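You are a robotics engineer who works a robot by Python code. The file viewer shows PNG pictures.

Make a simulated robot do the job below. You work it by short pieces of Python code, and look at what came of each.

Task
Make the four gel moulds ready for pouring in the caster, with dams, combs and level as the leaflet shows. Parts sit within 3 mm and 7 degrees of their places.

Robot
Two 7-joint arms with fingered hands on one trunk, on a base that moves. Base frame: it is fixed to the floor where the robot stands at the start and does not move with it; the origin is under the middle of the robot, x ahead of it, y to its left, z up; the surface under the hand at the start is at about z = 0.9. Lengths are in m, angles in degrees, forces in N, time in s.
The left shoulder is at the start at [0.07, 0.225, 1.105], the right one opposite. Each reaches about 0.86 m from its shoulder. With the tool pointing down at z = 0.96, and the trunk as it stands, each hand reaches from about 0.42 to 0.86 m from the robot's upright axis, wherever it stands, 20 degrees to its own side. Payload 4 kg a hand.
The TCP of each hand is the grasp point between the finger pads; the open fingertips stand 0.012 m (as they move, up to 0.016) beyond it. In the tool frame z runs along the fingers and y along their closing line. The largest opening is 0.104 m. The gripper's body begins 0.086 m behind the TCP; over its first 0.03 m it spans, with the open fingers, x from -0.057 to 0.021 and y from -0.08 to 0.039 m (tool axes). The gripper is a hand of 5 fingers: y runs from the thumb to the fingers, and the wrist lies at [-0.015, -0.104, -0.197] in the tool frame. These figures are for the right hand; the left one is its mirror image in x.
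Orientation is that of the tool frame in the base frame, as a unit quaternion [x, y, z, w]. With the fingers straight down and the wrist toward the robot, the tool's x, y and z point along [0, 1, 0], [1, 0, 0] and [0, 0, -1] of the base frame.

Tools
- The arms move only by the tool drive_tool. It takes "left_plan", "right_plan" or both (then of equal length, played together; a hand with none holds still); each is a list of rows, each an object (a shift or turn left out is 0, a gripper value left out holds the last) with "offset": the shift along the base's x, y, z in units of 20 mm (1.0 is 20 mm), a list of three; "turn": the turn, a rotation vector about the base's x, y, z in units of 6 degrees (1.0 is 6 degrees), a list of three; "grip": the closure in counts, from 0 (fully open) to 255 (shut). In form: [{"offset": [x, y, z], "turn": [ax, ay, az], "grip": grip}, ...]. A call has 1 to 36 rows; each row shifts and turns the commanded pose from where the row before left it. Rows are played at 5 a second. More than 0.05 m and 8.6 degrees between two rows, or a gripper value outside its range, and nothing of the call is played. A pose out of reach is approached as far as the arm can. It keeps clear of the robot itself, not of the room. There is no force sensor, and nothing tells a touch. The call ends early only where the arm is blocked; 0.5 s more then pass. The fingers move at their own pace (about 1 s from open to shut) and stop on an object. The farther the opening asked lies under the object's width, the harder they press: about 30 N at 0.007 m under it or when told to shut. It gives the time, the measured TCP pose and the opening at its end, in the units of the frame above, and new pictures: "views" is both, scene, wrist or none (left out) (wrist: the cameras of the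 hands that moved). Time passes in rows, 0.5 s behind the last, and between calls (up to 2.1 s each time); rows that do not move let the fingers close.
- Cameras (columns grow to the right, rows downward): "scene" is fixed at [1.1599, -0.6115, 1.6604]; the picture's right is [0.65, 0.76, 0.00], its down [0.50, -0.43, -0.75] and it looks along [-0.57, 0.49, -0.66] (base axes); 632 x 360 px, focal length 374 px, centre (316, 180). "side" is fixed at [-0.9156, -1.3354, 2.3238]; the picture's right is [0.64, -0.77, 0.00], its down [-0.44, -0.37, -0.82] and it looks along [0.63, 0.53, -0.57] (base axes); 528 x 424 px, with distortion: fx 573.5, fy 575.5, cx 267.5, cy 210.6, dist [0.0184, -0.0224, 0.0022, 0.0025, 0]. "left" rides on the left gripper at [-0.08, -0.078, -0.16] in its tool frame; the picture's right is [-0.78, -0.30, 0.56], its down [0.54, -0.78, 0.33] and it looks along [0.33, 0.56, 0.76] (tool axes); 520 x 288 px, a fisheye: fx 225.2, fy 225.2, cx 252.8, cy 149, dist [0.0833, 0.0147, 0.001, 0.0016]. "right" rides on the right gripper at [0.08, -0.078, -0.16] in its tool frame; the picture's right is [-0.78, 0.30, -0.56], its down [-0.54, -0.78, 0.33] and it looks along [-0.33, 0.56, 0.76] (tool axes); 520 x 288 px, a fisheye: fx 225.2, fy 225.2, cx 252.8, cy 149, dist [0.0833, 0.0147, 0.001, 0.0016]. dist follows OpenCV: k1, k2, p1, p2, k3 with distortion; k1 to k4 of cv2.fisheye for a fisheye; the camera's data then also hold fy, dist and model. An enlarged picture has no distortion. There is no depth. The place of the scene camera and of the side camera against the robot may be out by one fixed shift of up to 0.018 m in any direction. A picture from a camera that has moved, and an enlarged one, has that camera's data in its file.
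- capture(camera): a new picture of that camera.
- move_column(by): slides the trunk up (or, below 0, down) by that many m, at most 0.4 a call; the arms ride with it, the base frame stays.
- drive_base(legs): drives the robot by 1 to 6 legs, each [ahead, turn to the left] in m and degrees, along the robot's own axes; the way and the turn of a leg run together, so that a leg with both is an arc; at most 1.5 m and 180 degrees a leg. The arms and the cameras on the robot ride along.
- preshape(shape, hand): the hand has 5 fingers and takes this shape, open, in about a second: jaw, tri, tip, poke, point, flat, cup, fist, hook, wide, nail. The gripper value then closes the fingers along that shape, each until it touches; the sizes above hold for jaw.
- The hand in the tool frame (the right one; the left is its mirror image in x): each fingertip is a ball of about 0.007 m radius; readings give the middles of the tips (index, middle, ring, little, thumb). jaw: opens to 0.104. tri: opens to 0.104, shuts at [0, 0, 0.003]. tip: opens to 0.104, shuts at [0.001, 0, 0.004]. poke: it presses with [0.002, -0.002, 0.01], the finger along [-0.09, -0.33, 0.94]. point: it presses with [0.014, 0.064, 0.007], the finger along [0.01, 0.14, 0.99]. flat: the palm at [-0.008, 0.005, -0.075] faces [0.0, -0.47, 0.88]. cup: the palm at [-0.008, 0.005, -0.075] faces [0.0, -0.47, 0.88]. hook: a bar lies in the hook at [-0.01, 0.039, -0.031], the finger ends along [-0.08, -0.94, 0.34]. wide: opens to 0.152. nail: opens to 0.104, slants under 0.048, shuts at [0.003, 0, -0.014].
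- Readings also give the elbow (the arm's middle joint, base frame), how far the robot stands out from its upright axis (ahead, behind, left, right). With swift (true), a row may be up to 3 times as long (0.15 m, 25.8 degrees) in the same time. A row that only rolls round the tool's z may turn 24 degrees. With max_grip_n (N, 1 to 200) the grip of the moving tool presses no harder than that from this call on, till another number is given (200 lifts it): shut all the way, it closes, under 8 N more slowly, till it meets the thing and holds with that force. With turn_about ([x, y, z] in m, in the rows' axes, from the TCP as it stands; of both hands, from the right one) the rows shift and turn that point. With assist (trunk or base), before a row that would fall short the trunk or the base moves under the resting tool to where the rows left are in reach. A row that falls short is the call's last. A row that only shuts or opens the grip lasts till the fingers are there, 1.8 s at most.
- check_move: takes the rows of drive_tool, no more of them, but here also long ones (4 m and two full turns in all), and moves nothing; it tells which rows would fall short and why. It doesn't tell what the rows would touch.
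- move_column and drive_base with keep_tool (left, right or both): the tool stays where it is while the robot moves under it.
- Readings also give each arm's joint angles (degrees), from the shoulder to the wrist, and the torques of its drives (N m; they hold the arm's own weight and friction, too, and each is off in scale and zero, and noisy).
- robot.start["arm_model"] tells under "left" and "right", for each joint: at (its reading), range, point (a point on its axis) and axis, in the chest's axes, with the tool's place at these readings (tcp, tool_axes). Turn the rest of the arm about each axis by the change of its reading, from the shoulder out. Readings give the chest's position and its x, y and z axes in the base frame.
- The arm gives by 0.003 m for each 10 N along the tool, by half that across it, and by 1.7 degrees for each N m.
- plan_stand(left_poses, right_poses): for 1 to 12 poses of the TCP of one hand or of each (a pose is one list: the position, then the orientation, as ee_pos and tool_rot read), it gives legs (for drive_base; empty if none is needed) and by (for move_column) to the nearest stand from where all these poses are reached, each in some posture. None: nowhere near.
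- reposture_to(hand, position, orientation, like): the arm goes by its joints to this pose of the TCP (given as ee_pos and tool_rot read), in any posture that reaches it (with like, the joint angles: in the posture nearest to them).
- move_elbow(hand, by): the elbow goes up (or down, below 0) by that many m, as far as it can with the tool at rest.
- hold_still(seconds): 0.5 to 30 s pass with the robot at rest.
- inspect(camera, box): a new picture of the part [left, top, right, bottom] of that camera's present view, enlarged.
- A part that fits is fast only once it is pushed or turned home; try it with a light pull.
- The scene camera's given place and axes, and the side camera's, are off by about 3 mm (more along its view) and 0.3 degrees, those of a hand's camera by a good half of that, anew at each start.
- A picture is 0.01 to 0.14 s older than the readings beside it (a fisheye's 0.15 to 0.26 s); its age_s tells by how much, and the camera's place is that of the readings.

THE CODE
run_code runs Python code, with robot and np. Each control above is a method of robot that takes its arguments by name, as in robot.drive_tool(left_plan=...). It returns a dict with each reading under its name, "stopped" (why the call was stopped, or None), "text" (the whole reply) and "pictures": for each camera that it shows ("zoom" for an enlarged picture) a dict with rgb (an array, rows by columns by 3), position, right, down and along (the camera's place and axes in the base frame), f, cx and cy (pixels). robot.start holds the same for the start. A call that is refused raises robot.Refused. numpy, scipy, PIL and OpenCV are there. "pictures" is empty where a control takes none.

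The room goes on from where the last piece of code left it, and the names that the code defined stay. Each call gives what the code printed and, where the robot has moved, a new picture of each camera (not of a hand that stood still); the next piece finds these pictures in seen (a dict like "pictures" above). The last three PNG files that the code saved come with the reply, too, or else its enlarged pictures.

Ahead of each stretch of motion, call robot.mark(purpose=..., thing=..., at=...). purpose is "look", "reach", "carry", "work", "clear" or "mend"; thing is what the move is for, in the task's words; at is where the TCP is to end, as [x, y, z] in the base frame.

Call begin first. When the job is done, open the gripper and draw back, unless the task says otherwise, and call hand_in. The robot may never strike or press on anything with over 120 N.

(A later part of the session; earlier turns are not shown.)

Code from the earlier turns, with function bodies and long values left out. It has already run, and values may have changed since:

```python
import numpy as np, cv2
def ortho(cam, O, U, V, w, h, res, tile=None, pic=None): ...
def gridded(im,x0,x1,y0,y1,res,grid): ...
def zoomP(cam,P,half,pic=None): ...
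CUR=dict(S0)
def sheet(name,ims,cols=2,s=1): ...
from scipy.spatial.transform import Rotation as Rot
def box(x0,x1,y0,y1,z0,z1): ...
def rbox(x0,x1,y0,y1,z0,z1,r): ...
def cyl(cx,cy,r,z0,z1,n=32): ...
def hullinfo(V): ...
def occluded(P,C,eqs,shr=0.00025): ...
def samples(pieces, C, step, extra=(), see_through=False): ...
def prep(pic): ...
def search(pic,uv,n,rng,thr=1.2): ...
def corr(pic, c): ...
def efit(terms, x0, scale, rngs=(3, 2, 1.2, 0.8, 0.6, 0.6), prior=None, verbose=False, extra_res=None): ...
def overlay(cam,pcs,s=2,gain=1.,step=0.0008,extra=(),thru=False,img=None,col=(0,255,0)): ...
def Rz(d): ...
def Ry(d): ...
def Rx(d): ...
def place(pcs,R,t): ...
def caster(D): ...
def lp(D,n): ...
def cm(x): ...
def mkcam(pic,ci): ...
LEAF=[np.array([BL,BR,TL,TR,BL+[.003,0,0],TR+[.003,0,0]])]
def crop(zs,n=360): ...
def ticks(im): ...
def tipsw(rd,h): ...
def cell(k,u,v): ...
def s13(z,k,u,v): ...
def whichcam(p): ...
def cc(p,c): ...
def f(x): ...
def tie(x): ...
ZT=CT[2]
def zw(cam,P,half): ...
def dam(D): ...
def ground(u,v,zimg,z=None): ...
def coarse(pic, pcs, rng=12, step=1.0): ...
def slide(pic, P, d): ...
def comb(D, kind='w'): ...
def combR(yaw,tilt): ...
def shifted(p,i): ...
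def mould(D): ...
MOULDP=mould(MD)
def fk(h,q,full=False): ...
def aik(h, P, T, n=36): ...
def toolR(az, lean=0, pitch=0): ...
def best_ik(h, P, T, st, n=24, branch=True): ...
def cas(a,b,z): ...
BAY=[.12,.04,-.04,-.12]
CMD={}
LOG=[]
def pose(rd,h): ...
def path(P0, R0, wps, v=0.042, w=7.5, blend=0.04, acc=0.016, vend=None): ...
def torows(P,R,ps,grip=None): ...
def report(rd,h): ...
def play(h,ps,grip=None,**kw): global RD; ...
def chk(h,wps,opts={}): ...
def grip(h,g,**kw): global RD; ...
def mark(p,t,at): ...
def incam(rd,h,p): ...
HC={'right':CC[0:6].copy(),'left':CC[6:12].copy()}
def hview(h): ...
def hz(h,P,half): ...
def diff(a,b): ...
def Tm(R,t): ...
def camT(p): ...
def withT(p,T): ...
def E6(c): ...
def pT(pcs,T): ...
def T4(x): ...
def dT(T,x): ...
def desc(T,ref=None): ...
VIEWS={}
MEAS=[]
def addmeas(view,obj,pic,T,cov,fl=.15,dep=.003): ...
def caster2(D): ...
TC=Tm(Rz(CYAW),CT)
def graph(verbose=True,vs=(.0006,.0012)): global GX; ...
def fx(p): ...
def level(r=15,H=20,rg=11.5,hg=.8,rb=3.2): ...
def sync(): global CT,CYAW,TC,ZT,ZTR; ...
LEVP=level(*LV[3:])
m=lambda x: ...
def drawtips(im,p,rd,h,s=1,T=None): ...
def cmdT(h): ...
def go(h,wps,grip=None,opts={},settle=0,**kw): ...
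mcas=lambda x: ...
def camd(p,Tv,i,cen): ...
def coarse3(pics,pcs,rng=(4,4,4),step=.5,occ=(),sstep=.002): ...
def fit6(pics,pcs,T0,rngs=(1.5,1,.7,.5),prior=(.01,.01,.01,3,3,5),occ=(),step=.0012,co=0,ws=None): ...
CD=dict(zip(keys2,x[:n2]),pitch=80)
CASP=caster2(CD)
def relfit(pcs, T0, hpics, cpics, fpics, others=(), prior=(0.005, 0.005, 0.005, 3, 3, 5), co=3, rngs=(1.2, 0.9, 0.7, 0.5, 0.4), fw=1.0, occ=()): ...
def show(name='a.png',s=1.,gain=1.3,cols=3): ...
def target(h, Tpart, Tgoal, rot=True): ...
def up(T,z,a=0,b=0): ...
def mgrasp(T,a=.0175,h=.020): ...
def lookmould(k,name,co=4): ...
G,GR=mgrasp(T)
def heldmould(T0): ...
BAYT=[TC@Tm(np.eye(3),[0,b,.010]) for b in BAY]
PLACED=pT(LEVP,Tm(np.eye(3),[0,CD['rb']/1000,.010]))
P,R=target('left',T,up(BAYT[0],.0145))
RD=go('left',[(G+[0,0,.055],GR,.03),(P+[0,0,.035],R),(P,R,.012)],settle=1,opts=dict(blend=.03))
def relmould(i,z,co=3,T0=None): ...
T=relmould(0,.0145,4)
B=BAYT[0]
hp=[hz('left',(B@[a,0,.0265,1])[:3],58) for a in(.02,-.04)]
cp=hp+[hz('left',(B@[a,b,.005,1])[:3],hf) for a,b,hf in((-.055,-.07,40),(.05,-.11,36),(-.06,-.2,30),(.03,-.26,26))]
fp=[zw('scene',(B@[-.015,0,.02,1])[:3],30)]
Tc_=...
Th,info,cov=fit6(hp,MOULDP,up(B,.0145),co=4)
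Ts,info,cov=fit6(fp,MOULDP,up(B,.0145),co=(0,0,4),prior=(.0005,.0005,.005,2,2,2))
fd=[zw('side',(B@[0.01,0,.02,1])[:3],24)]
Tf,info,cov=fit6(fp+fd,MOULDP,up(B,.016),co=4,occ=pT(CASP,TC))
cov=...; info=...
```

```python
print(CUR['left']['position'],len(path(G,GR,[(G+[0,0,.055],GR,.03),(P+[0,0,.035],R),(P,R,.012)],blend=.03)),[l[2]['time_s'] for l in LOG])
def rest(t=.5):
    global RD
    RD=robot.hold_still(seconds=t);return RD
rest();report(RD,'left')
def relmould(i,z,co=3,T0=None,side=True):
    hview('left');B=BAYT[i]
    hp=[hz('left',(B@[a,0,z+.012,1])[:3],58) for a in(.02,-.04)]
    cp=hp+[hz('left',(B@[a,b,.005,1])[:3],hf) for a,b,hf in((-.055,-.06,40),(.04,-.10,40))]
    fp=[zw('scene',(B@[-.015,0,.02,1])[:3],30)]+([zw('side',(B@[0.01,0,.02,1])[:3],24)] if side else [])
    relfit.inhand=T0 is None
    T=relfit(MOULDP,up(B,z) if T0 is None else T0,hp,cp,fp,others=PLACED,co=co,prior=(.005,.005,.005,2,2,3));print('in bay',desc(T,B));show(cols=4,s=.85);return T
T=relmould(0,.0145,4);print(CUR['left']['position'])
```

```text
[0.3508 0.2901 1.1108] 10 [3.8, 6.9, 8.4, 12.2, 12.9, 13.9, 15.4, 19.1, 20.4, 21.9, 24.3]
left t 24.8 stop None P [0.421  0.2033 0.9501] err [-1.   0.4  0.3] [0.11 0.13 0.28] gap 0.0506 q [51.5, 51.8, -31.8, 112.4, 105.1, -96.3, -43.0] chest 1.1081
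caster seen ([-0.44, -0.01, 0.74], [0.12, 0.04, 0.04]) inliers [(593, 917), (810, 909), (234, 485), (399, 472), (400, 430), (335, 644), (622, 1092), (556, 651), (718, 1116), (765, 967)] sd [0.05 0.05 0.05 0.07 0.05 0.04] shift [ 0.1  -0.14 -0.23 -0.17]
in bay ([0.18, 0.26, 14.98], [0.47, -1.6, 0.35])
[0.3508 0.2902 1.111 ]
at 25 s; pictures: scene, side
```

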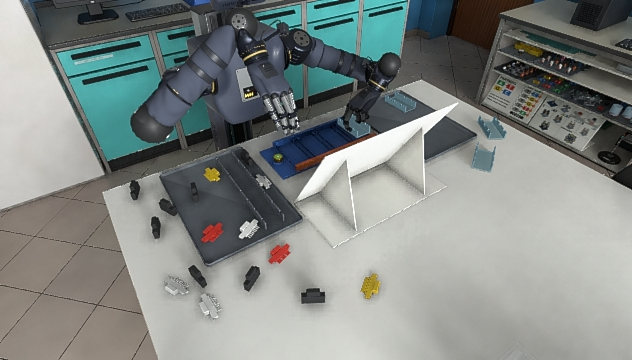

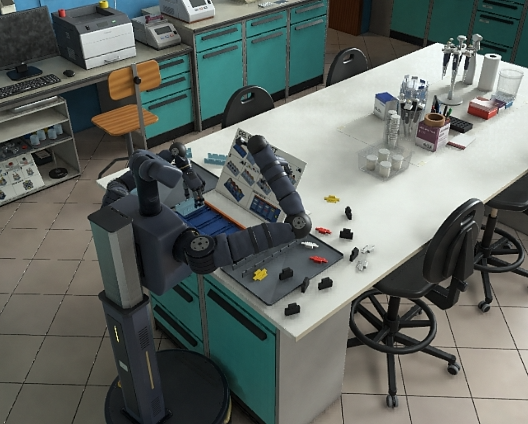

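```python
MEAS[:]=[m_ for m_ in MEAS if m_[0] not in('L2','L3')]
VIEWS['L4']=('left',camT(CUR['left']));addmeas('L4','cas',corr(CUR['left'],HC['left']),*relfit.cas)
P,R=target('left',T,up(BAYT[0],.0112))
RD=go('left',[(P,R,.003)],settle=3)
T=relmould(0,.0112,2)
```

```text
left t 26.2 stop None P [0.4218 0.2029 0.9448] err [-0.6  0.2 -0.7] [-0.08  0.01  0.3 ] gap 0.0499 q [51.1, 51.3, -32.2, 111.1, 105.7, -96.8, -43.5] chest 1.1081
caster seen ([-0.27, -0.32, 1.67], [0.11, -0.07, -0.02]) inliers [(583, 917), (792, 909), (253, 514), (400, 486), (383, 433), (345, 669), (634, 1096), (556, 651), (715, 1120), (773, 970)] sd [0.05 0.04 0.05 0.07 0.05 0.04] shift [ 0.13 -0.13 -0.25 -0.17]
in bay ([0.04, 0.47, 10.83], [0.06, -0.18, -0.83])
at 26 s; pictures: scene, left, side
```

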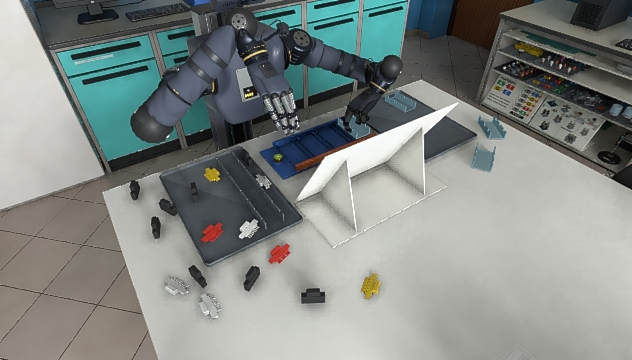

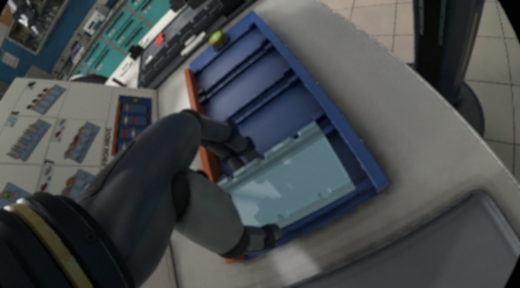

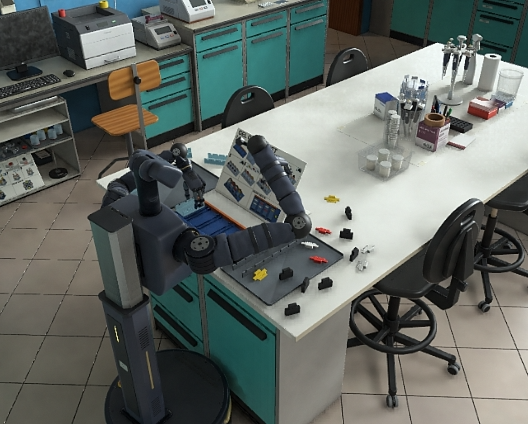

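```python
print(np.round(np.array(RD['left_fingertips'])*1000,1).tolist())
P,R=target('left',T,up(BAYT[0],.007))
RD=go('left',[(P,R,.003)],settle=3)
T=relmould(0,.007,2);print(np.round(np.array(RD['left_fingertips'])*1000,1).tolist())
```

```text
[[-9.5, 31.1, 3.4], [9.2, 31.1, 4.2], [23.9, -4.6, -66.0], [37.1, -6.1, -70.2], [0.6, -36.2, 3.6]]
left t 27.3 stop None P [0.4217 0.2036 0.9399] err [-0.7  1.1 -1.7] [ 0.08 -0.19 -0.19] gap 0.0505 q [50.5, 51.6, -32.2, 111.3, 105.2, -96.1, -43.6] chest 1.1081
caster seen ([0.05, -0.26, 0.94], [0.17, -0.09, -0.04]) inliers [(600, 926), (781, 899), (272, 550), (464, 517), (450, 473), (367, 695), (518, 1045), (553, 658), (616, 1121), (767, 973)] sd [0.05 0.04 0.05 0.07 0.05 0.04] shift [ 0.11 -0.14 -0.23 -0.16]
in bay ([0.29, 0.32, 6.55], [0.01, -0.2, -0.06])
[[-9.5, 31.1, 3.4], [9.2, 31.1, 4.2], [23.9, -4.6, -66.0], [37.1, -6.1, -70.2], [0.6, -36.2, 3.6]]
at 27 s; pictures: scene, left, side
```

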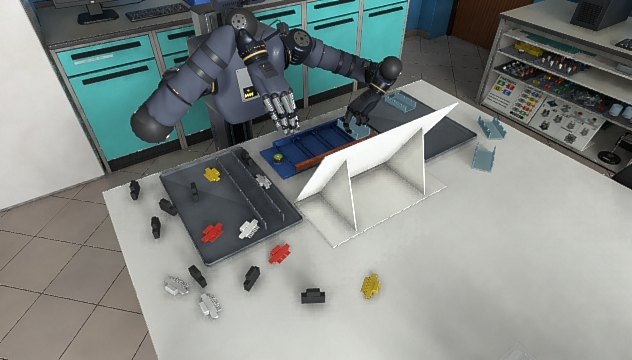

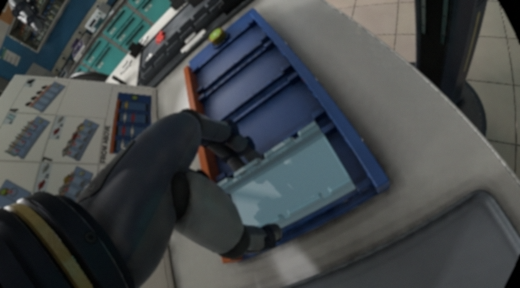

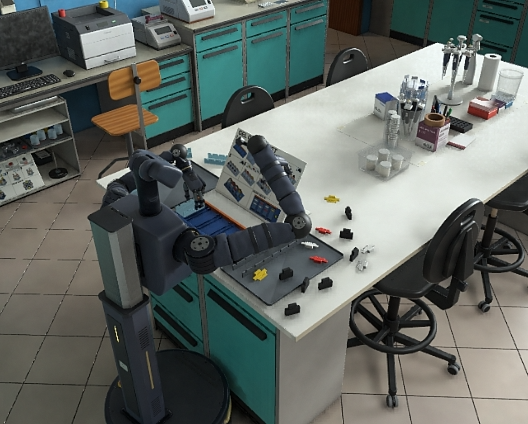

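```python
P1,R=target('left',T,up(BAYT[0],.0055),rot=False);P2,R=target('left',T,up(BAYT[0],-.0004),rot=False)
RD=go('left',[(P1,R,.002),(P2,R,.003)],settle=3,opts=dict(blend=0))
T=relmould(0,.0,3);show()
```

```text
left t 28.6 stop None P [0.4203 0.202  0.935 ] err [-1.8 -0.2  0.3] [ 0.08 -0.19 -0.19] gap 0.0505 q [49.6, 51.7, -32.4, 111.5, 104.7, -95.5, -44.1] chest 1.1081
caster seen ([-0.56, 0.15, 0.72], [0.14, 0.01, -0.04]) inliers [(568, 811), (770, 815), (255, 537), (461, 502), (438, 465), (371, 696), (445, 851), (552, 660), (548, 923), (770, 980)] sd [0.05 0.05 0.05 0.08 0.06 0.04] shift [ 0.12 -0.18 -0.27 -0.18]
in bay ([-0.47, -0.17, 0.8], [0.18, 0.07, -0.05])
at 29 s; pictures: scene, left, side, a.png
```

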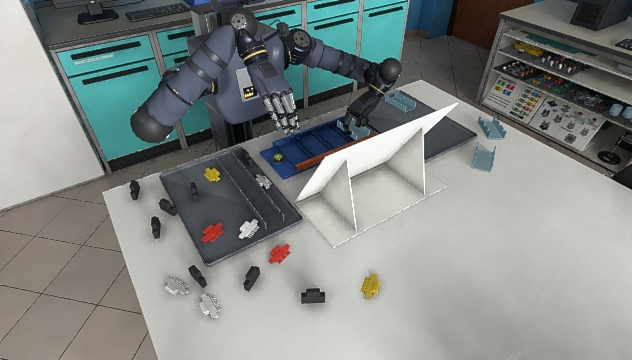

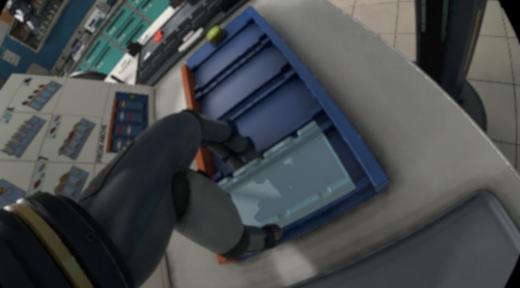

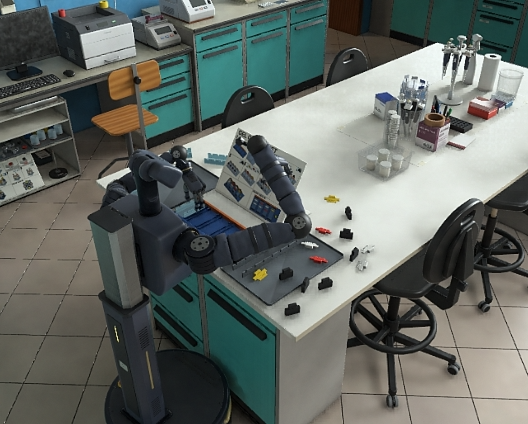

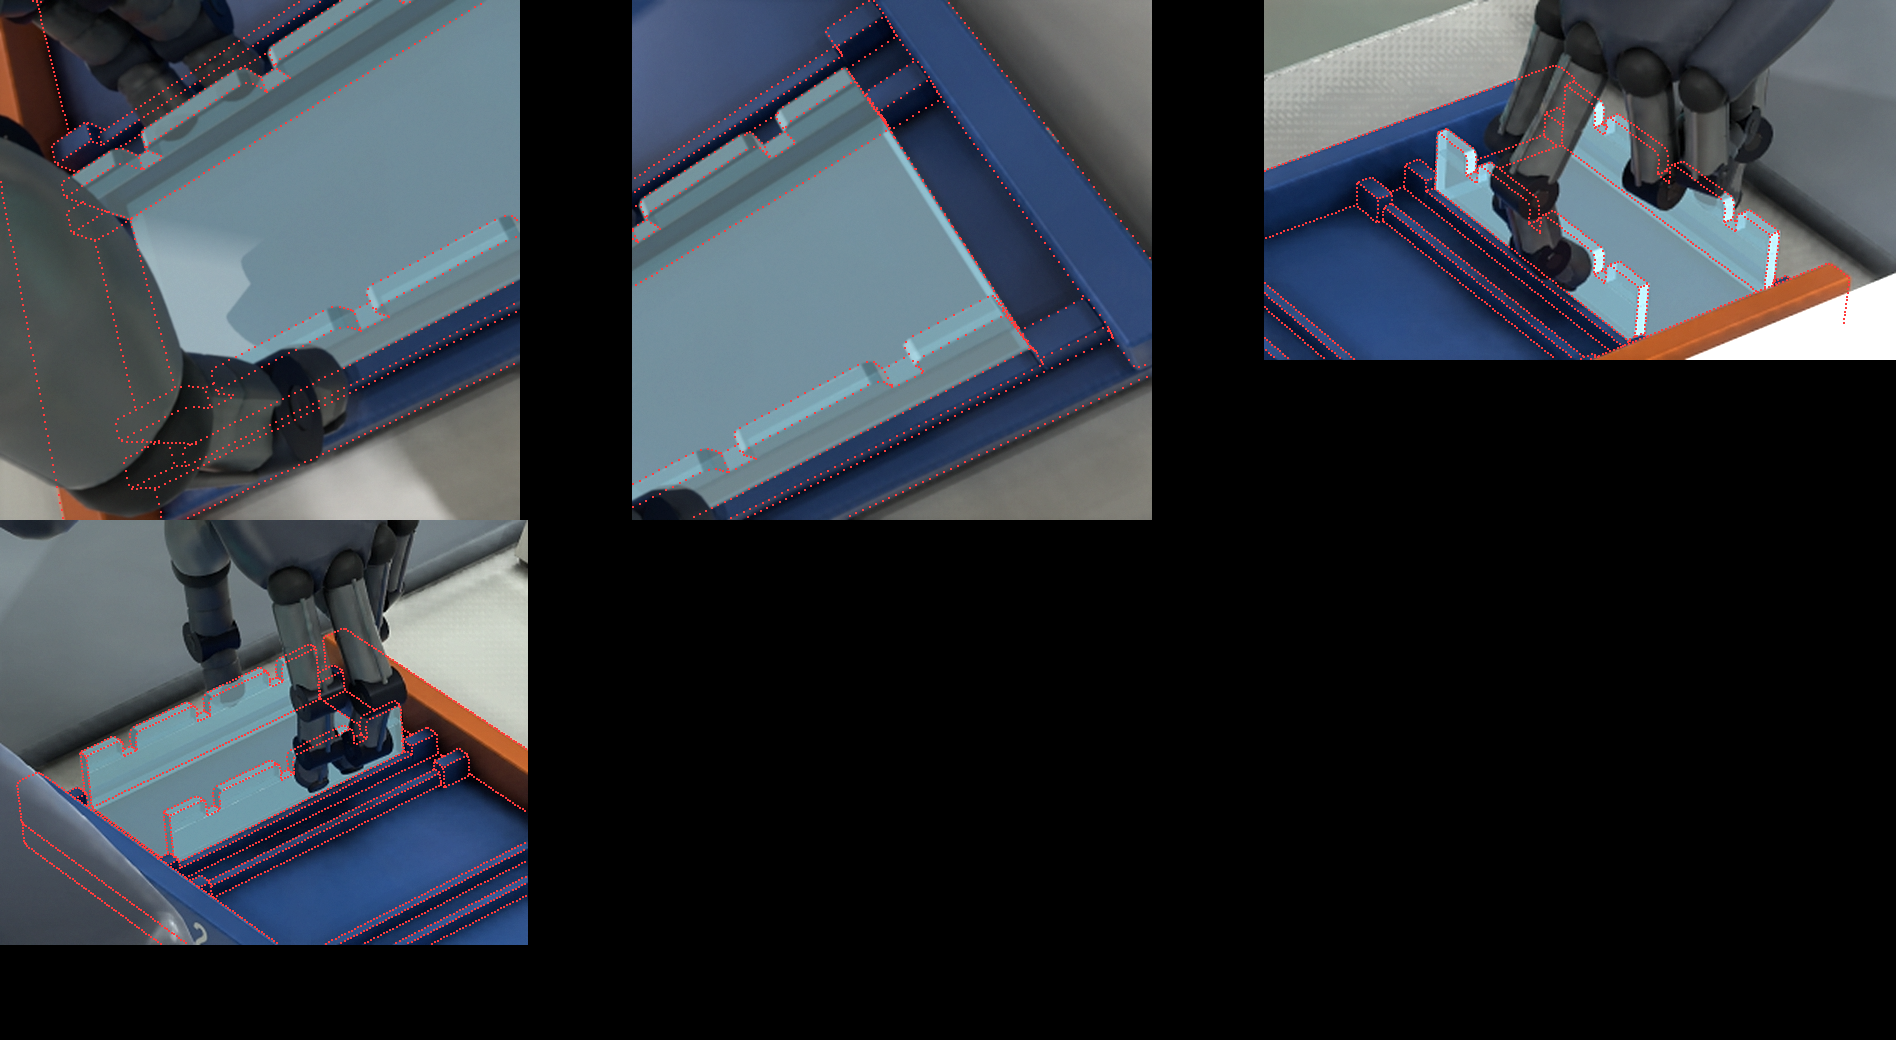

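```python
P,R=CMD['left'];mark('clear','gel mould',P+[0,0,.05]);grip('left',90)
def mgrasp(T,a=.0175,h=.020):
    yaw=np.degrees(np.arctan2(T[1,0],T[0,0]));return (T@[a,-.0022,h+.0037,1])[:3],toolR(yaw-90)
G,GR=mgrasp(GX['obj']['M2']);mark('reach','gel mould',G)
RD=go('left',[(P+[0,0,.055],R,.03),(G+[0,0,.065],GR),(G+[0,0,.028],GR,.02)],grip={5:72},settle=3,opts=dict(blend=.025))
T,ims=lookmould('M2','L5')
def seated(pcs,Tg,half=30,cams=('scene','side'),occ=()):
    fp=[zw(c,(Tg@[0,0,.015,1])[:3],half if c=='scene' else half*.8) for c in cams];W=pT(CASP+PLACED,TC)
    mp=lambda x:pT(pcs,dT(Tg,x));ms=lambda x:W;terms=[];n=6
    for p in fp:
        terms+=[dict(pic=p,model=mp,cam=shifted(p,n),step=.001,occ=W+LEAF),dict(pic=p,model=ms,cam=shifted(p,n),step=.002,occ=pT(pcs,Tg)+LEAF)];n+=2
    x,info=efit(terms,np.zeros(n),[.001]*3+[1]*3+[.001]*(n-6),rngs=(2,1.5,1,.7,.5),prior=[.003]*3+[3]*3+[.0004]*(n-6))
    T=dT(Tg,x);print('seated',desc(T,Tg),[(a,b) for a,b,c in info])
    return T,[overlay(t['cam'](x),pT(pcs,T),1,1.3,step=.0015,extra=W+LEAF,col=(255,60,60)) for t in terms[::2]]
Ts,im2=seated(MOULDP,BAYT[0]);sheet('a.png',ims+im2,4,.8)
```

```text
left t 30.1 stop None P [0.4199 0.202  0.9331] err [-2.2 -0.2 -1.6] [ 0.08 -0.19 -0.19] gap 0.0667 q [49.4, 51.7, -32.4, 111.5, 104.6, -95.4, -44.2] chest 1.1081
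[[-8.5, 39.9, 3.8], [9.3, 39.8, 4.4], [25.4, -6.4, -57.8], [35.7, -8.3, -62.3], [0.4, -41.4, 3.2]]
left t 33.3 stop None P [0.3997 0.4844 0.9571] err [-2.4  0.1 -1. ] [-0.01 -0.23 -0.09] gap 0.0731 q [39.9, 80.1, -22.8, 82.7, 118.5, -107.4, -86.3] chest 1.1089
M2 ([384.28, 487.01, 905.91], [0.2, -0.1, -4.18]) ([-0.46, -0.79, -0.51], [0.2, -0.1, 0.09]) [(513, 620, 0.06), (648, 720, 0.06)]
seated ([-0.53, -0.44, 0.94], [0.23, 0.06, -0.01]) [(700, 858), (657, 704), (784, 927), (859, 1025)]
at 33 s; pictures: scene, left, side
```

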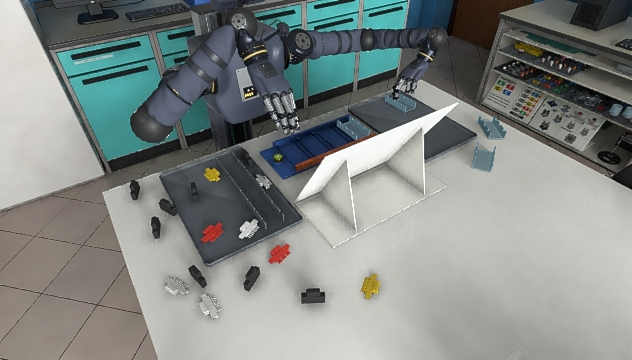

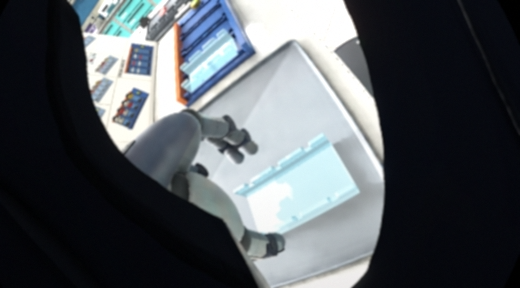

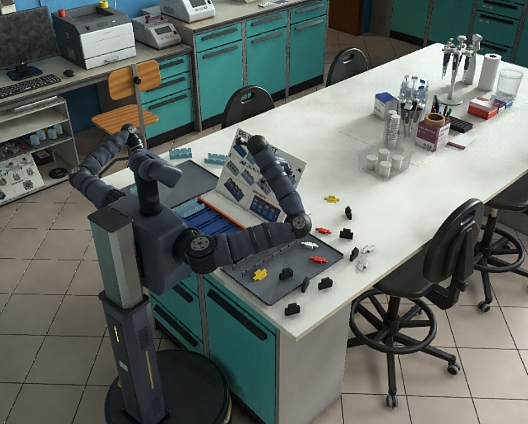

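```python
BAYT=[TC@Tm(np.eye(3),[0,b,.0108]) for b in BAY]
SEAT={0:np.linalg.inv(TC)@Ts};PLACED=pT(LEVP,Tm(np.eye(3),[0,CD['rb']/1000,.0108]))+pT(MOULDP,SEAT[0])
G,GR=mgrasp(T);G[2]=ZTR+.0237
RD=go('left',[(G,GR,.012)]);grip('left',255,max_grip_n=15)
T,ims=heldmould(T);sheet('a.png',ims,2)
```

```text
left t 34.3 stop None P [0.4001 0.4843 0.9296] err [-1.4  0.8 -0.5] [-0.   -0.11 -0.18] gap 0.0731 q [35.1, 81.2, -23.6, 83.3, 119.1, -103.0, -89.4] chest 1.1089
left t 35.8 stop None P [0.4001 0.4841 0.9298] err [-1.4  0.6 -0.3] [-0.01 -0.23 -0.18] gap 0.0519 q [35.1, 81.2, -23.6, 83.4, 119.1, -102.9, -89.4] chest 1.1089
[[-8.3, 33.8, 3.6], [9.5, 33.8, 3.7], [24.4, -6.8, -60.2], [36.1, -7.2, -65.4], [-0.4, -33.8, 2.4]]
([384.55, 484.99, 908.04], [0.01, 0.02, -4.59]) ([0.42, -1.98, 2.13], [-0.19, 0.12, -0.41]) [(413, 646, 0.05), (560, 649, 0.04)]
at 36 s; pictures: scene, left, side, a.png
```

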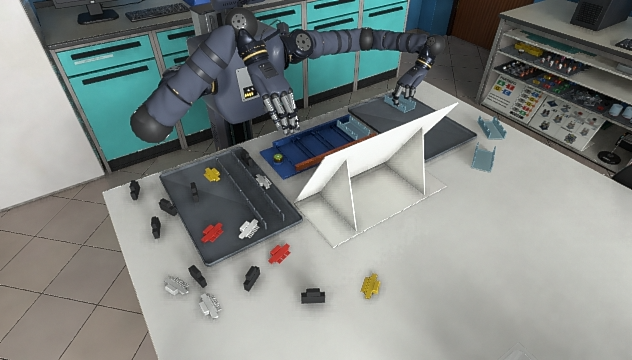

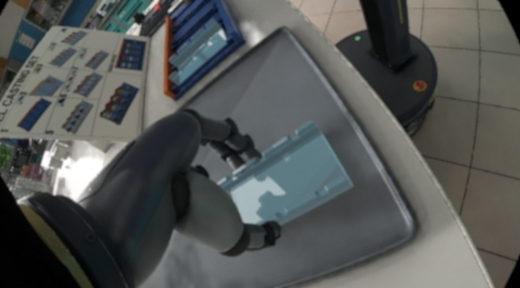

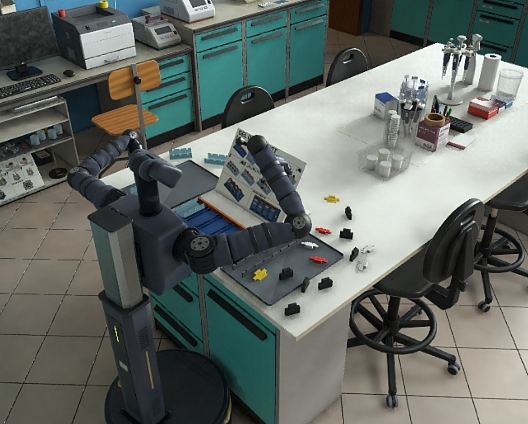

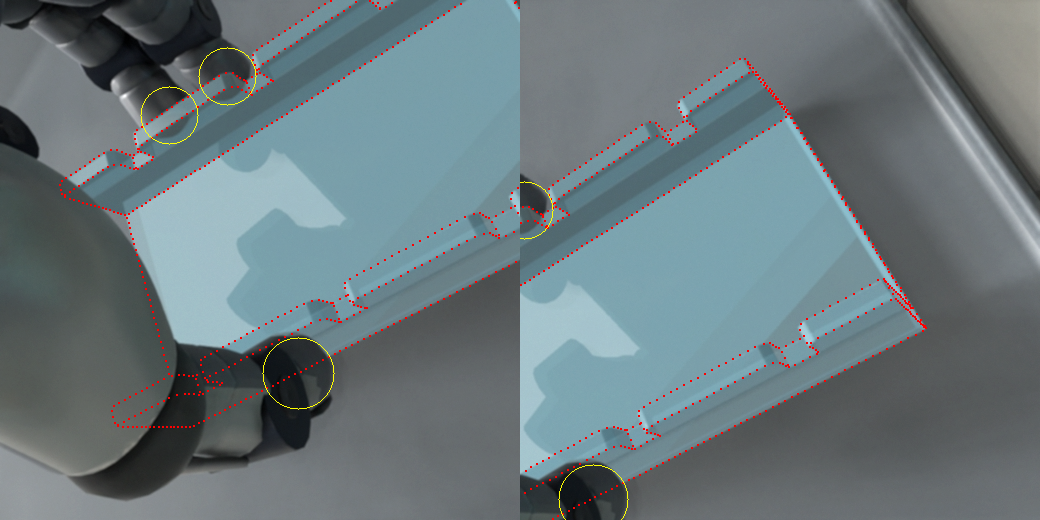

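```python
T[2,3]=ZTR;KC={'left':[],'right':[]}
def sag(T,deg=-1.4): return T@Tm(np.eye(3),[.0175,0,.02])@Tm(Ry(deg),[0,0,0])@Tm(np.eye(3),[-.0175,0,-.02])
P,R=target('left',sag(T),up(BAYT[1],.013));mark('carry','gel mould',P-[0,0,.013])
RD=go('left',[(G+[0,0,.065],GR,.03),(P+[0,0,.045],R),(P,R,.014)],settle=3,opts=dict(blend=.025))
T=relmould(1,.013,4);KC['left'].append(np.linalg.inv(cmdT('left'))@relfit.cam);print(desc(KC['left'][-1]))
```

```text
left t 39.5 stop None P [0.4084 0.1263 0.9488] err [-3.1  0.3 -0.5] [ 0.26 -0.02  0.01] gap 0.0519 q [57.2, 44.1, -41.3, 116.1, 100.5, -91.2, -31.3] chest 1.1101
caster seen ([0.27, -1.46, 1.0], [-0.0, -0.04, 0.04]) inliers [(598, 933), (787, 914), (331, 616), (467, 617), (435, 456), (386, 678), (633, 1106), (764, 1044), (608, 1133), (1053, 1396)] sd [0.05 0.04 0.05 0.08 0.06 0.04] shift [-0.02 -0.3  -0.2  -0.29]
in bay ([-0.65, 1.18, 12.18], [0.42, 0.2, -0.2])
([-82.45, -76.51, -158.04], [23.3, -33.8, -158.69])
at 40 s; pictures: scene, left, side
```

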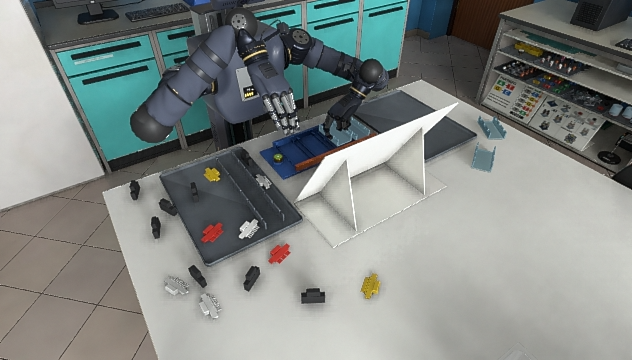

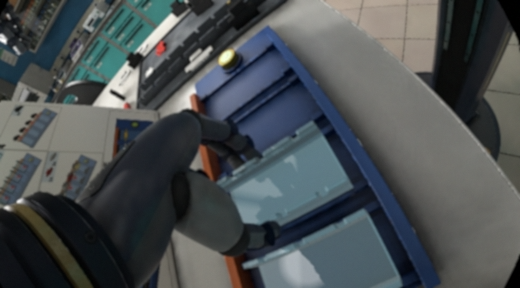

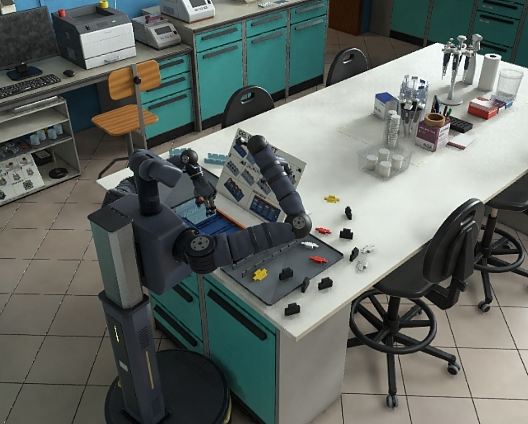

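```python
VIEWS['L6']=('left',camT(CUR['left']));addmeas('L6','cas',corr(CUR['left'],HC['left']),*relfit.cas)
P1,R=target('left',T,up(BAYT[1],.0105));P2,R=target('left',T,up(BAYT[1],.0065))
RD=go('left',[(P1,R,.002),(P2,R,.003)],settle=3,opts=dict(blend=0))
T=relmould(1,.0065,3)
```

```text
left t 40.8 stop None P [0.4116 0.1244 0.9427] err [-0.4 -0.6 -1. ] [0.01 0.05 0.16] gap 0.0519 q [56.2, 44.3, -41.2, 116.2, 100.0, -90.1, -31.7] chest 1.1101
caster seen ([1.05, 0.43, 1.07], [0.11, -0.13, 0.09]) inliers [(619, 960), (762, 882), (282, 608), (452, 588), (422, 456), (380, 684), (584, 1093), (734, 1063), (564, 1126), (1056, 1419)] sd [0.05 0.04 0.05 0.08 0.06 0.04] shift [ 0.07 -0.22 -0.18 -0.31]
in bay ([0.57, -0.68, 7.26], [-0.17, 0.33, 0.21])
at 41 s; pictures: scene, left, side
```

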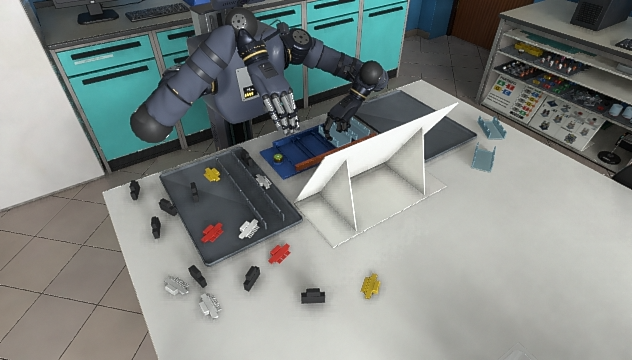

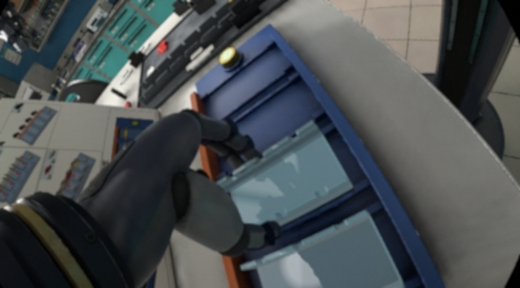

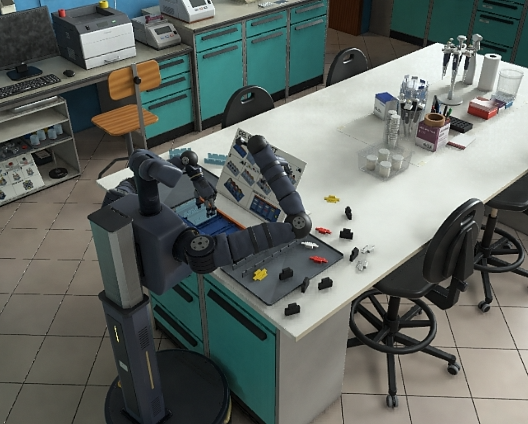

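```python
def part(T,Tg,f=.8):
    D=np.linalg.inv(Tg)@T;return Tg@Tm(Rot.from_rotvec(Rot.from_matrix(D[:3,:3]).as_rotvec()*(1-f)).as_matrix(),[D[0,3]*(1-f),D[1,3]*(1-f),0])
Tg=part(T,BAYT[1],.8)
P1,R=target('left',T,up(Tg,.006));P2,R=target('left',T,up(Tg,-.0002))
RD=go('left',[(P1,R,.002),(P2,R,.0025)],settle=3,opts=dict(blend=0))
T=relmould(1,.0,4)
```

```text
left t 42.3 stop None P [0.4112 0.1255 0.9369] err [-0.3  0.   0.6] [0.13 0.2  0.1 ] gap 0.0519 q [55.4, 44.4, -41.5, 116.4, 99.2, -89.7, -32.4] chest 1.1101
caster seen ([0.77, -1.38, 1.5], [0.1, -0.03, 0.0]) inliers [(590, 941), (763, 887), (350, 637), (529, 627), (433, 461), (419, 693), (480, 842), (744, 1133), (599, 930), (1052, 1447)] sd [0.05 0.04 0.05 0.07 0.07 0.04] shift [ 0.02 -0.29 -0.17 -0.35]
in bay ([0.64, -0.66, -0.12], [0.11, -0.11, -0.06])
at 42 s; pictures: scene, left, side
```

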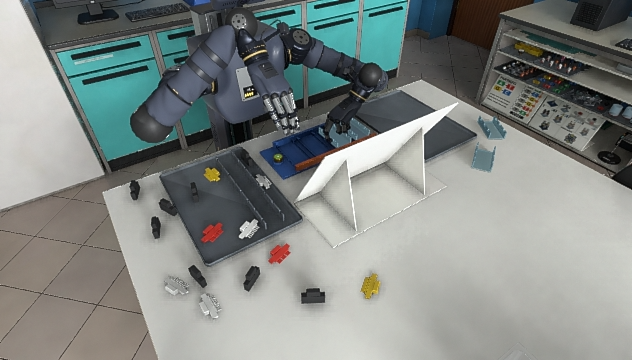

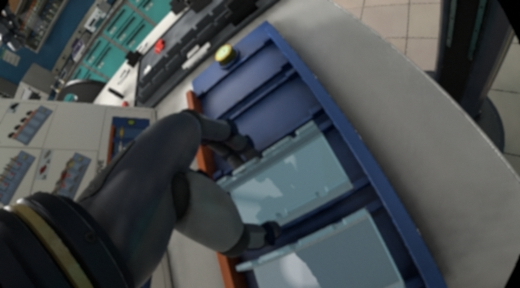

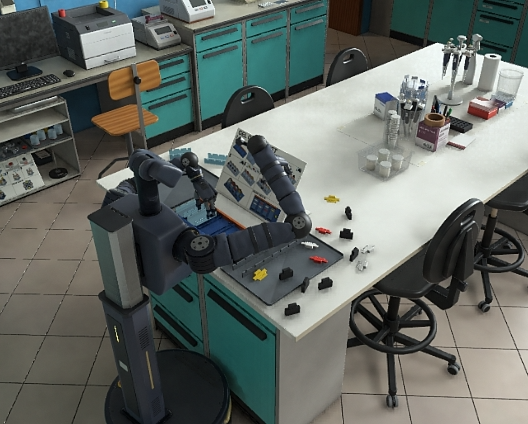

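```python
src=r'''
HS=np.array([[0,0,-.0,.012],[0,.04,-.03,.02],[-.03,.04,-.05,.025],[0,-.035,-.03,.014],[0,-.04,-.07,.022],[-.015,.01,-.1,.04],[-.015,-.03,-.12,.045],[-.015,-.07,-.155,.045],[-.015,-.104,-.197,.045],[.08,-.078,-.16,.025]])
LQ=np.array([[.597,.251,.903],[.542,-.166,.903],[.690,-.185,1.167],[.743,.232,1.167]])
LP=np.array([LQ[0]+(LQ[1]-LQ[0])*a+(LQ[3]-LQ[0])*b for a in np.linspace(0,1,43) for b in np.linspace(0,1,31)]+[np.array([.735,-.19,.903])*(1-a)+np.array([.79,.235,.903])*a for a in np.linspace(0,1,20)])
def clear(h,ps,held=None):
    S=HS*[1 if h=='right' else -1,1,1,1]
    if held is not None: S=np.vstack([S,held])
    best=(9,);low=(9,)
    for i,(P,R) in enumerate(ps):
        W=S[:,:3]@R.T+P;d=np.linalg.norm(W[:,None]-LP[None],axis=2).min(1)-S[:,3]
        if d.min()<best[0]:best=(round(float(d.min()),3),i,int(d.argmin()))
    print('leaflet clearance',best)
def chk(h,wps,opts={}):
    ps=path(*CMD[h],wps,**opts);n=len(ps);clear(h,ps);ps=ps if n<=36 else [ps[int(i)] for i in np.linspace(1,n-1,36)]
    r=robot.check_move(**{h+'_plan':torows(*CMD[h],ps)});print(n,'rows:',r['text'].split('\n'+h+' fingertips')[0][:700]);return r
'''
open('lib8.py','w').write(src);exec(src)
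graph(False);sync();BAYT=[TC@Tm(np.eye(3),[0,b,.0108]) for b in BAY]
F=Tm(Rz(180),[0,0,0])
def mgrasp(T,a=.0175,h=.020):
    yaw=np.degrees(np.arctan2(T[1,0],T[0,0]));return (T@[a,-.001,h+.0037,1])[:3],toolR(yaw-90)
P,R=CMD['left']
for k in('M3','M4'):
  for f in(F,np.eye(4)):
    G,GR=mgrasp(GX['obj'][k]@f);print(k,best_ik('left',G,GR,(0,0,0,1.11)))
G,GR=mgrasp(GX['obj']['M3']@F)
W=[(P+[0,0,.06],R,.03),([.5,.38,1.02],toolR(-30)),(G+[0,0,.07],GR),(G+[0,0,.028],GR,.02)]
chk('left',W+[(G,GR)],dict(blend=.04))
```

```text
caster ([389.28, 88.4, 902.16], [0.0, 0.0, -7.24]) [0.58 0.54 1.26]
M3 (np.float64(21.829289502843338), array([ 78.047 ,  29.4547,   5.9044,  23.8293, -12.9107, -68.7073,  21.2145]))
M3 (-99, None)
M4 (np.float64(20.328839519998112), array([ 79.912 ,  16.5374,   2.8611,  22.3288,  -5.2574, -66.0449,   8.5954]))
M4 (-99, None)
leaflet clearance (0.125, 7, 2)
26 rows: every row is in reach
at 42 s; pictures: scene, side
```

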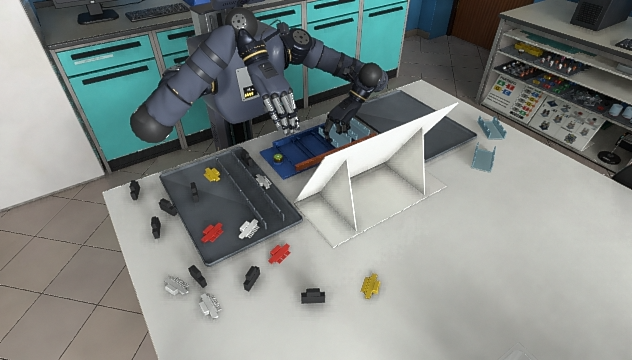

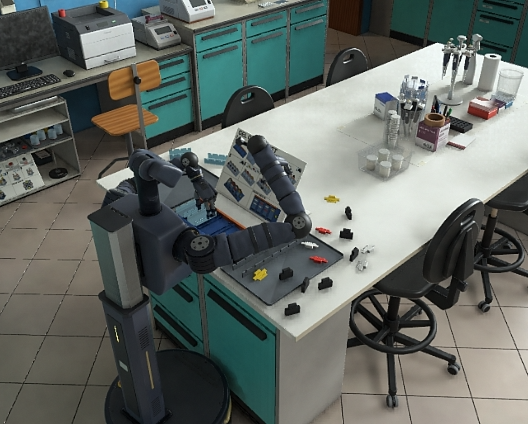

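```python
mark('clear','gel mould',P+[0,0,.05]);grip('left',98);mark('reach','gel mould',G)
RD=go('left',W,grip={5:72},settle=3,opts=dict(blend=.04))
def lookmould(k,name,co=4,flip=False):
    hview('left');VIEWS[name]=('left',camT(CUR['left']));f=F if flip else np.eye(4);T0=GX['obj'][k]@f
    pics=[hz('left',(T0@[a,0,.012,1])[:3],55) for a in(.025,-.03)]
    T,info,cov=fit6(pics,MOULDP,T0,co=co,prior=(.01,.01,.01,.3,.3,5));print(k,desc(T),desc(T,T0),info);addmeas(name,k,pics[0],T@f,cov)
    return T,[drawtips(overlay(p,pT(MOULDP,T),1.,1.2,step=.0015,col=(255,0,0)),p,RD,'left') for p in pics]
T,ims=lookmould('M3','L7',6,True)
Ts,im2=seated(MOULDP,BAYT[1]);sheet('b.png',ims+im2,4,.8)
SEAT[1]=np.linalg.inv(TC)@Ts;PLACED+=pT(MOULDP,SEAT[1])
```

```text
left t 43.6 stop None P [0.4112 0.1253 0.9373] err [-0.3 -0.2  1. ] [0.13 0.2  0.1 ] gap 0.0652 q [55.5, 44.4, -41.5, 116.3, 99.3, -89.8, -32.4] chest 1.1101
[[-8.4, 39.2, 4.1], [8.7, 38.7, 4.6], [24.3, -6.1, -56.9], [35.9, -8.8, -64.4], [-0.1, -39.9, 2.3]]
left t 49.4 stop None P [0.6951 0.6131 0.9536] err [-2.4  0.3 -0.3] [-0.04 -0.11  0.11] gap 0.0753 q [84.8, 38.7, -44.4, 24.3, 30.5, -70.1, 31.0] chest 1.1074
M3 ([710.2, 598.56, 901.17], [0.02, -0.0, 140.27]) ([-1.42, 1.83, -1.0], [0.02, -0.0, -0.0]) [(540, 624, 0.04), (672, 727, 0.05)]
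seated ([0.42, -0.58, 0.02], [0.21, 0.04, -0.12]) [(683, 850), (1018, 1174), (850, 940), (1308, 1539)]
at 49 s; pictures: scene, left, side
```

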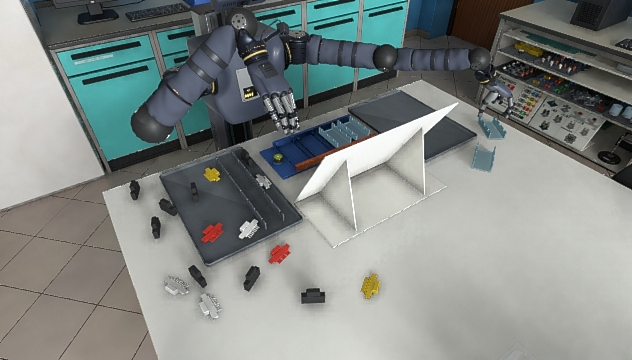

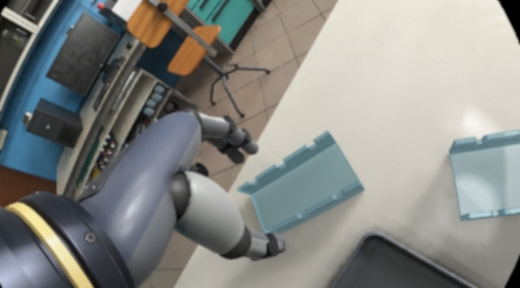

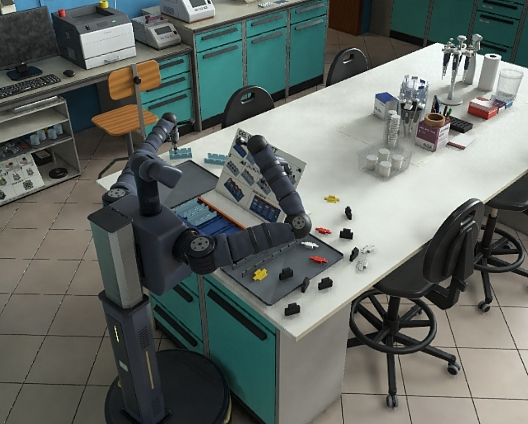

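```python
G,GR=mgrasp(T);G[2]=ZT+.0237;G[:2]+=[.001,-.0005]
RD=go('left',[(G,GR,.012)]);grip('left',255,max_grip_n=15)
T,ims=heldmould(T);sheet('a.png',ims,2,.7)
def predict(h,T):
    # where the held part will stand, for the present command, as cameras at the caster have shown
    K=np.mean(KC[h][-4:],0);u,_,vt=np.linalg.svd(K[:3,:3]);K[:3,:3]=u@vt
    return cmdT(h)@K@np.linalg.inv(camT(corr(CUR[h],HC[h])))@T
Tp=predict('left',T);print(desc(Tp,T))
P,R=target('left',sag(Tp),up(BAYT[2],.013))
W=[(G+[0,0,.06],GR,.03),([.49,.36,1.02],toolR(-40)),(P+[0,0,.05],R),(P,R,.014)];chk('left',W,dict(blend=.03))
```

```text
left t 50.4 stop None P [0.6971 0.61   0.9265] err [-1.3 -0.   0.6] [-0.04 -0.11  0.11] gap 0.0753 q [80.9, 39.2, -43.7, 26.7, 30.7, -68.6, 33.1] chest 1.1074
left t 51.7 stop None P [0.6972 0.61   0.9264] err [-1.2 -0.   0.5] [-0.04 -0.11  0.11] gap 0.0545 q [81.0, 39.1, -43.7, 26.4, 30.6, -68.5, 33.0] chest 1.1074
[[-8.8, 32.9, 3.9], [8.7, 31.4, 4.3], [24.5, -6.9, -55.3], [36.2, -8.1, -62.9], [0.5, -38.3, 2.4]]
([708.48, 595.56, 903.55], [-0.09, -0.0, 140.75]) ([-0.59, 3.41, 2.38], [-0.11, 0.0, 0.49]) [(489, 653, 0.04), (612, 646, 0.04)]
([-3.22, -1.47, -2.03], [0.36, -0.14, -0.2])
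leaflet clearance (0.125, 15, 2)
26 rows: every row is in reach
at 52 s; pictures: scene, left, side, a.png
```

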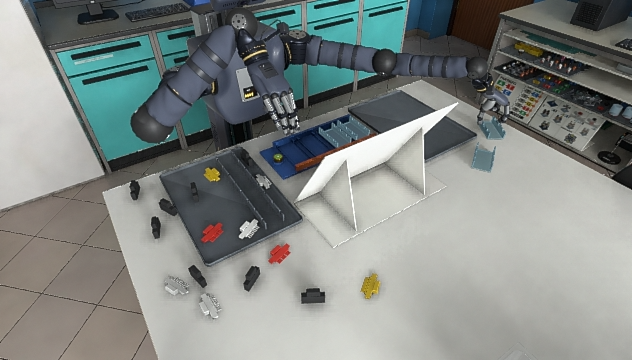

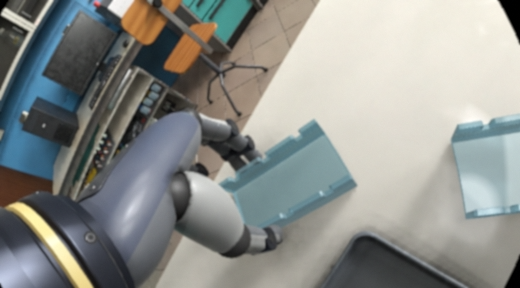

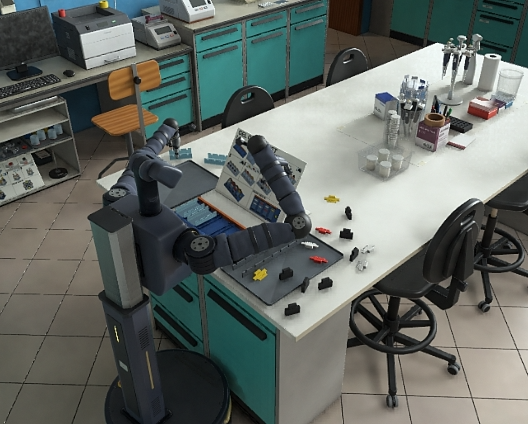

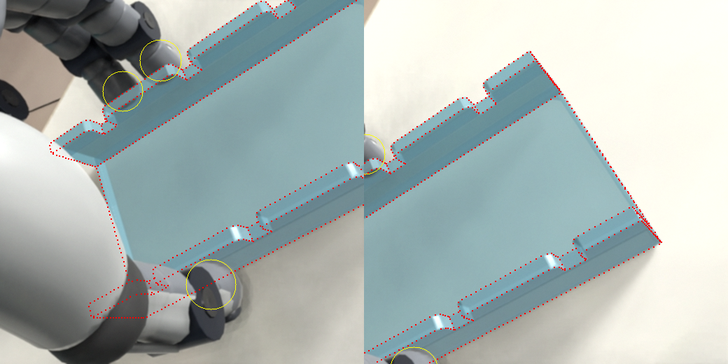

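```python
mark('carry','gel mould',P-[0,0,.013])
RD=go('left',W,settle=3,opts=dict(blend=.03))
T=relmould(2,.013,4);KC['left'].append(np.linalg.inv(cmdT('left'))@relfit.cam);print(desc(KC['left'][-1]));show(cols=4,s=.7)
VIEWS['L8']=('left',camT(CUR['left']));addmeas('L8','cas',corr(CUR['left'],HC['left']),*relfit.cas)
```

```text
left t 57.6 stop None P [0.4032 0.0443 0.9498] err [-0.8  1.3 -0.4] [ 0.18 -0.08 -0.17] gap 0.0502 q [61.7, 31.7, -47.4, 115.2, 94.0, -89.5, -21.7] chest 1.1064
caster seen ([0.72, 0.39, 0.72], [0.13, 0.02, 0.04]) inliers [(632, 949), (791, 883), (314, 556), (447, 554), (339, 351), (312, 486), (597, 1105), (719, 1049), (621, 1132), (975, 1545)] sd [0.05 0.04 0.05 0.08 0.06 0.04] shift [-0.01 -0.3  -0.15 -0.43]
in bay ([0.97, 0.1, 15.04], [0.07, -0.46, -0.52])
([-82.04, -77.4, -159.16], [23.44, -33.99, -158.68])
at 58 s; pictures: scene, left, side, a.png
```

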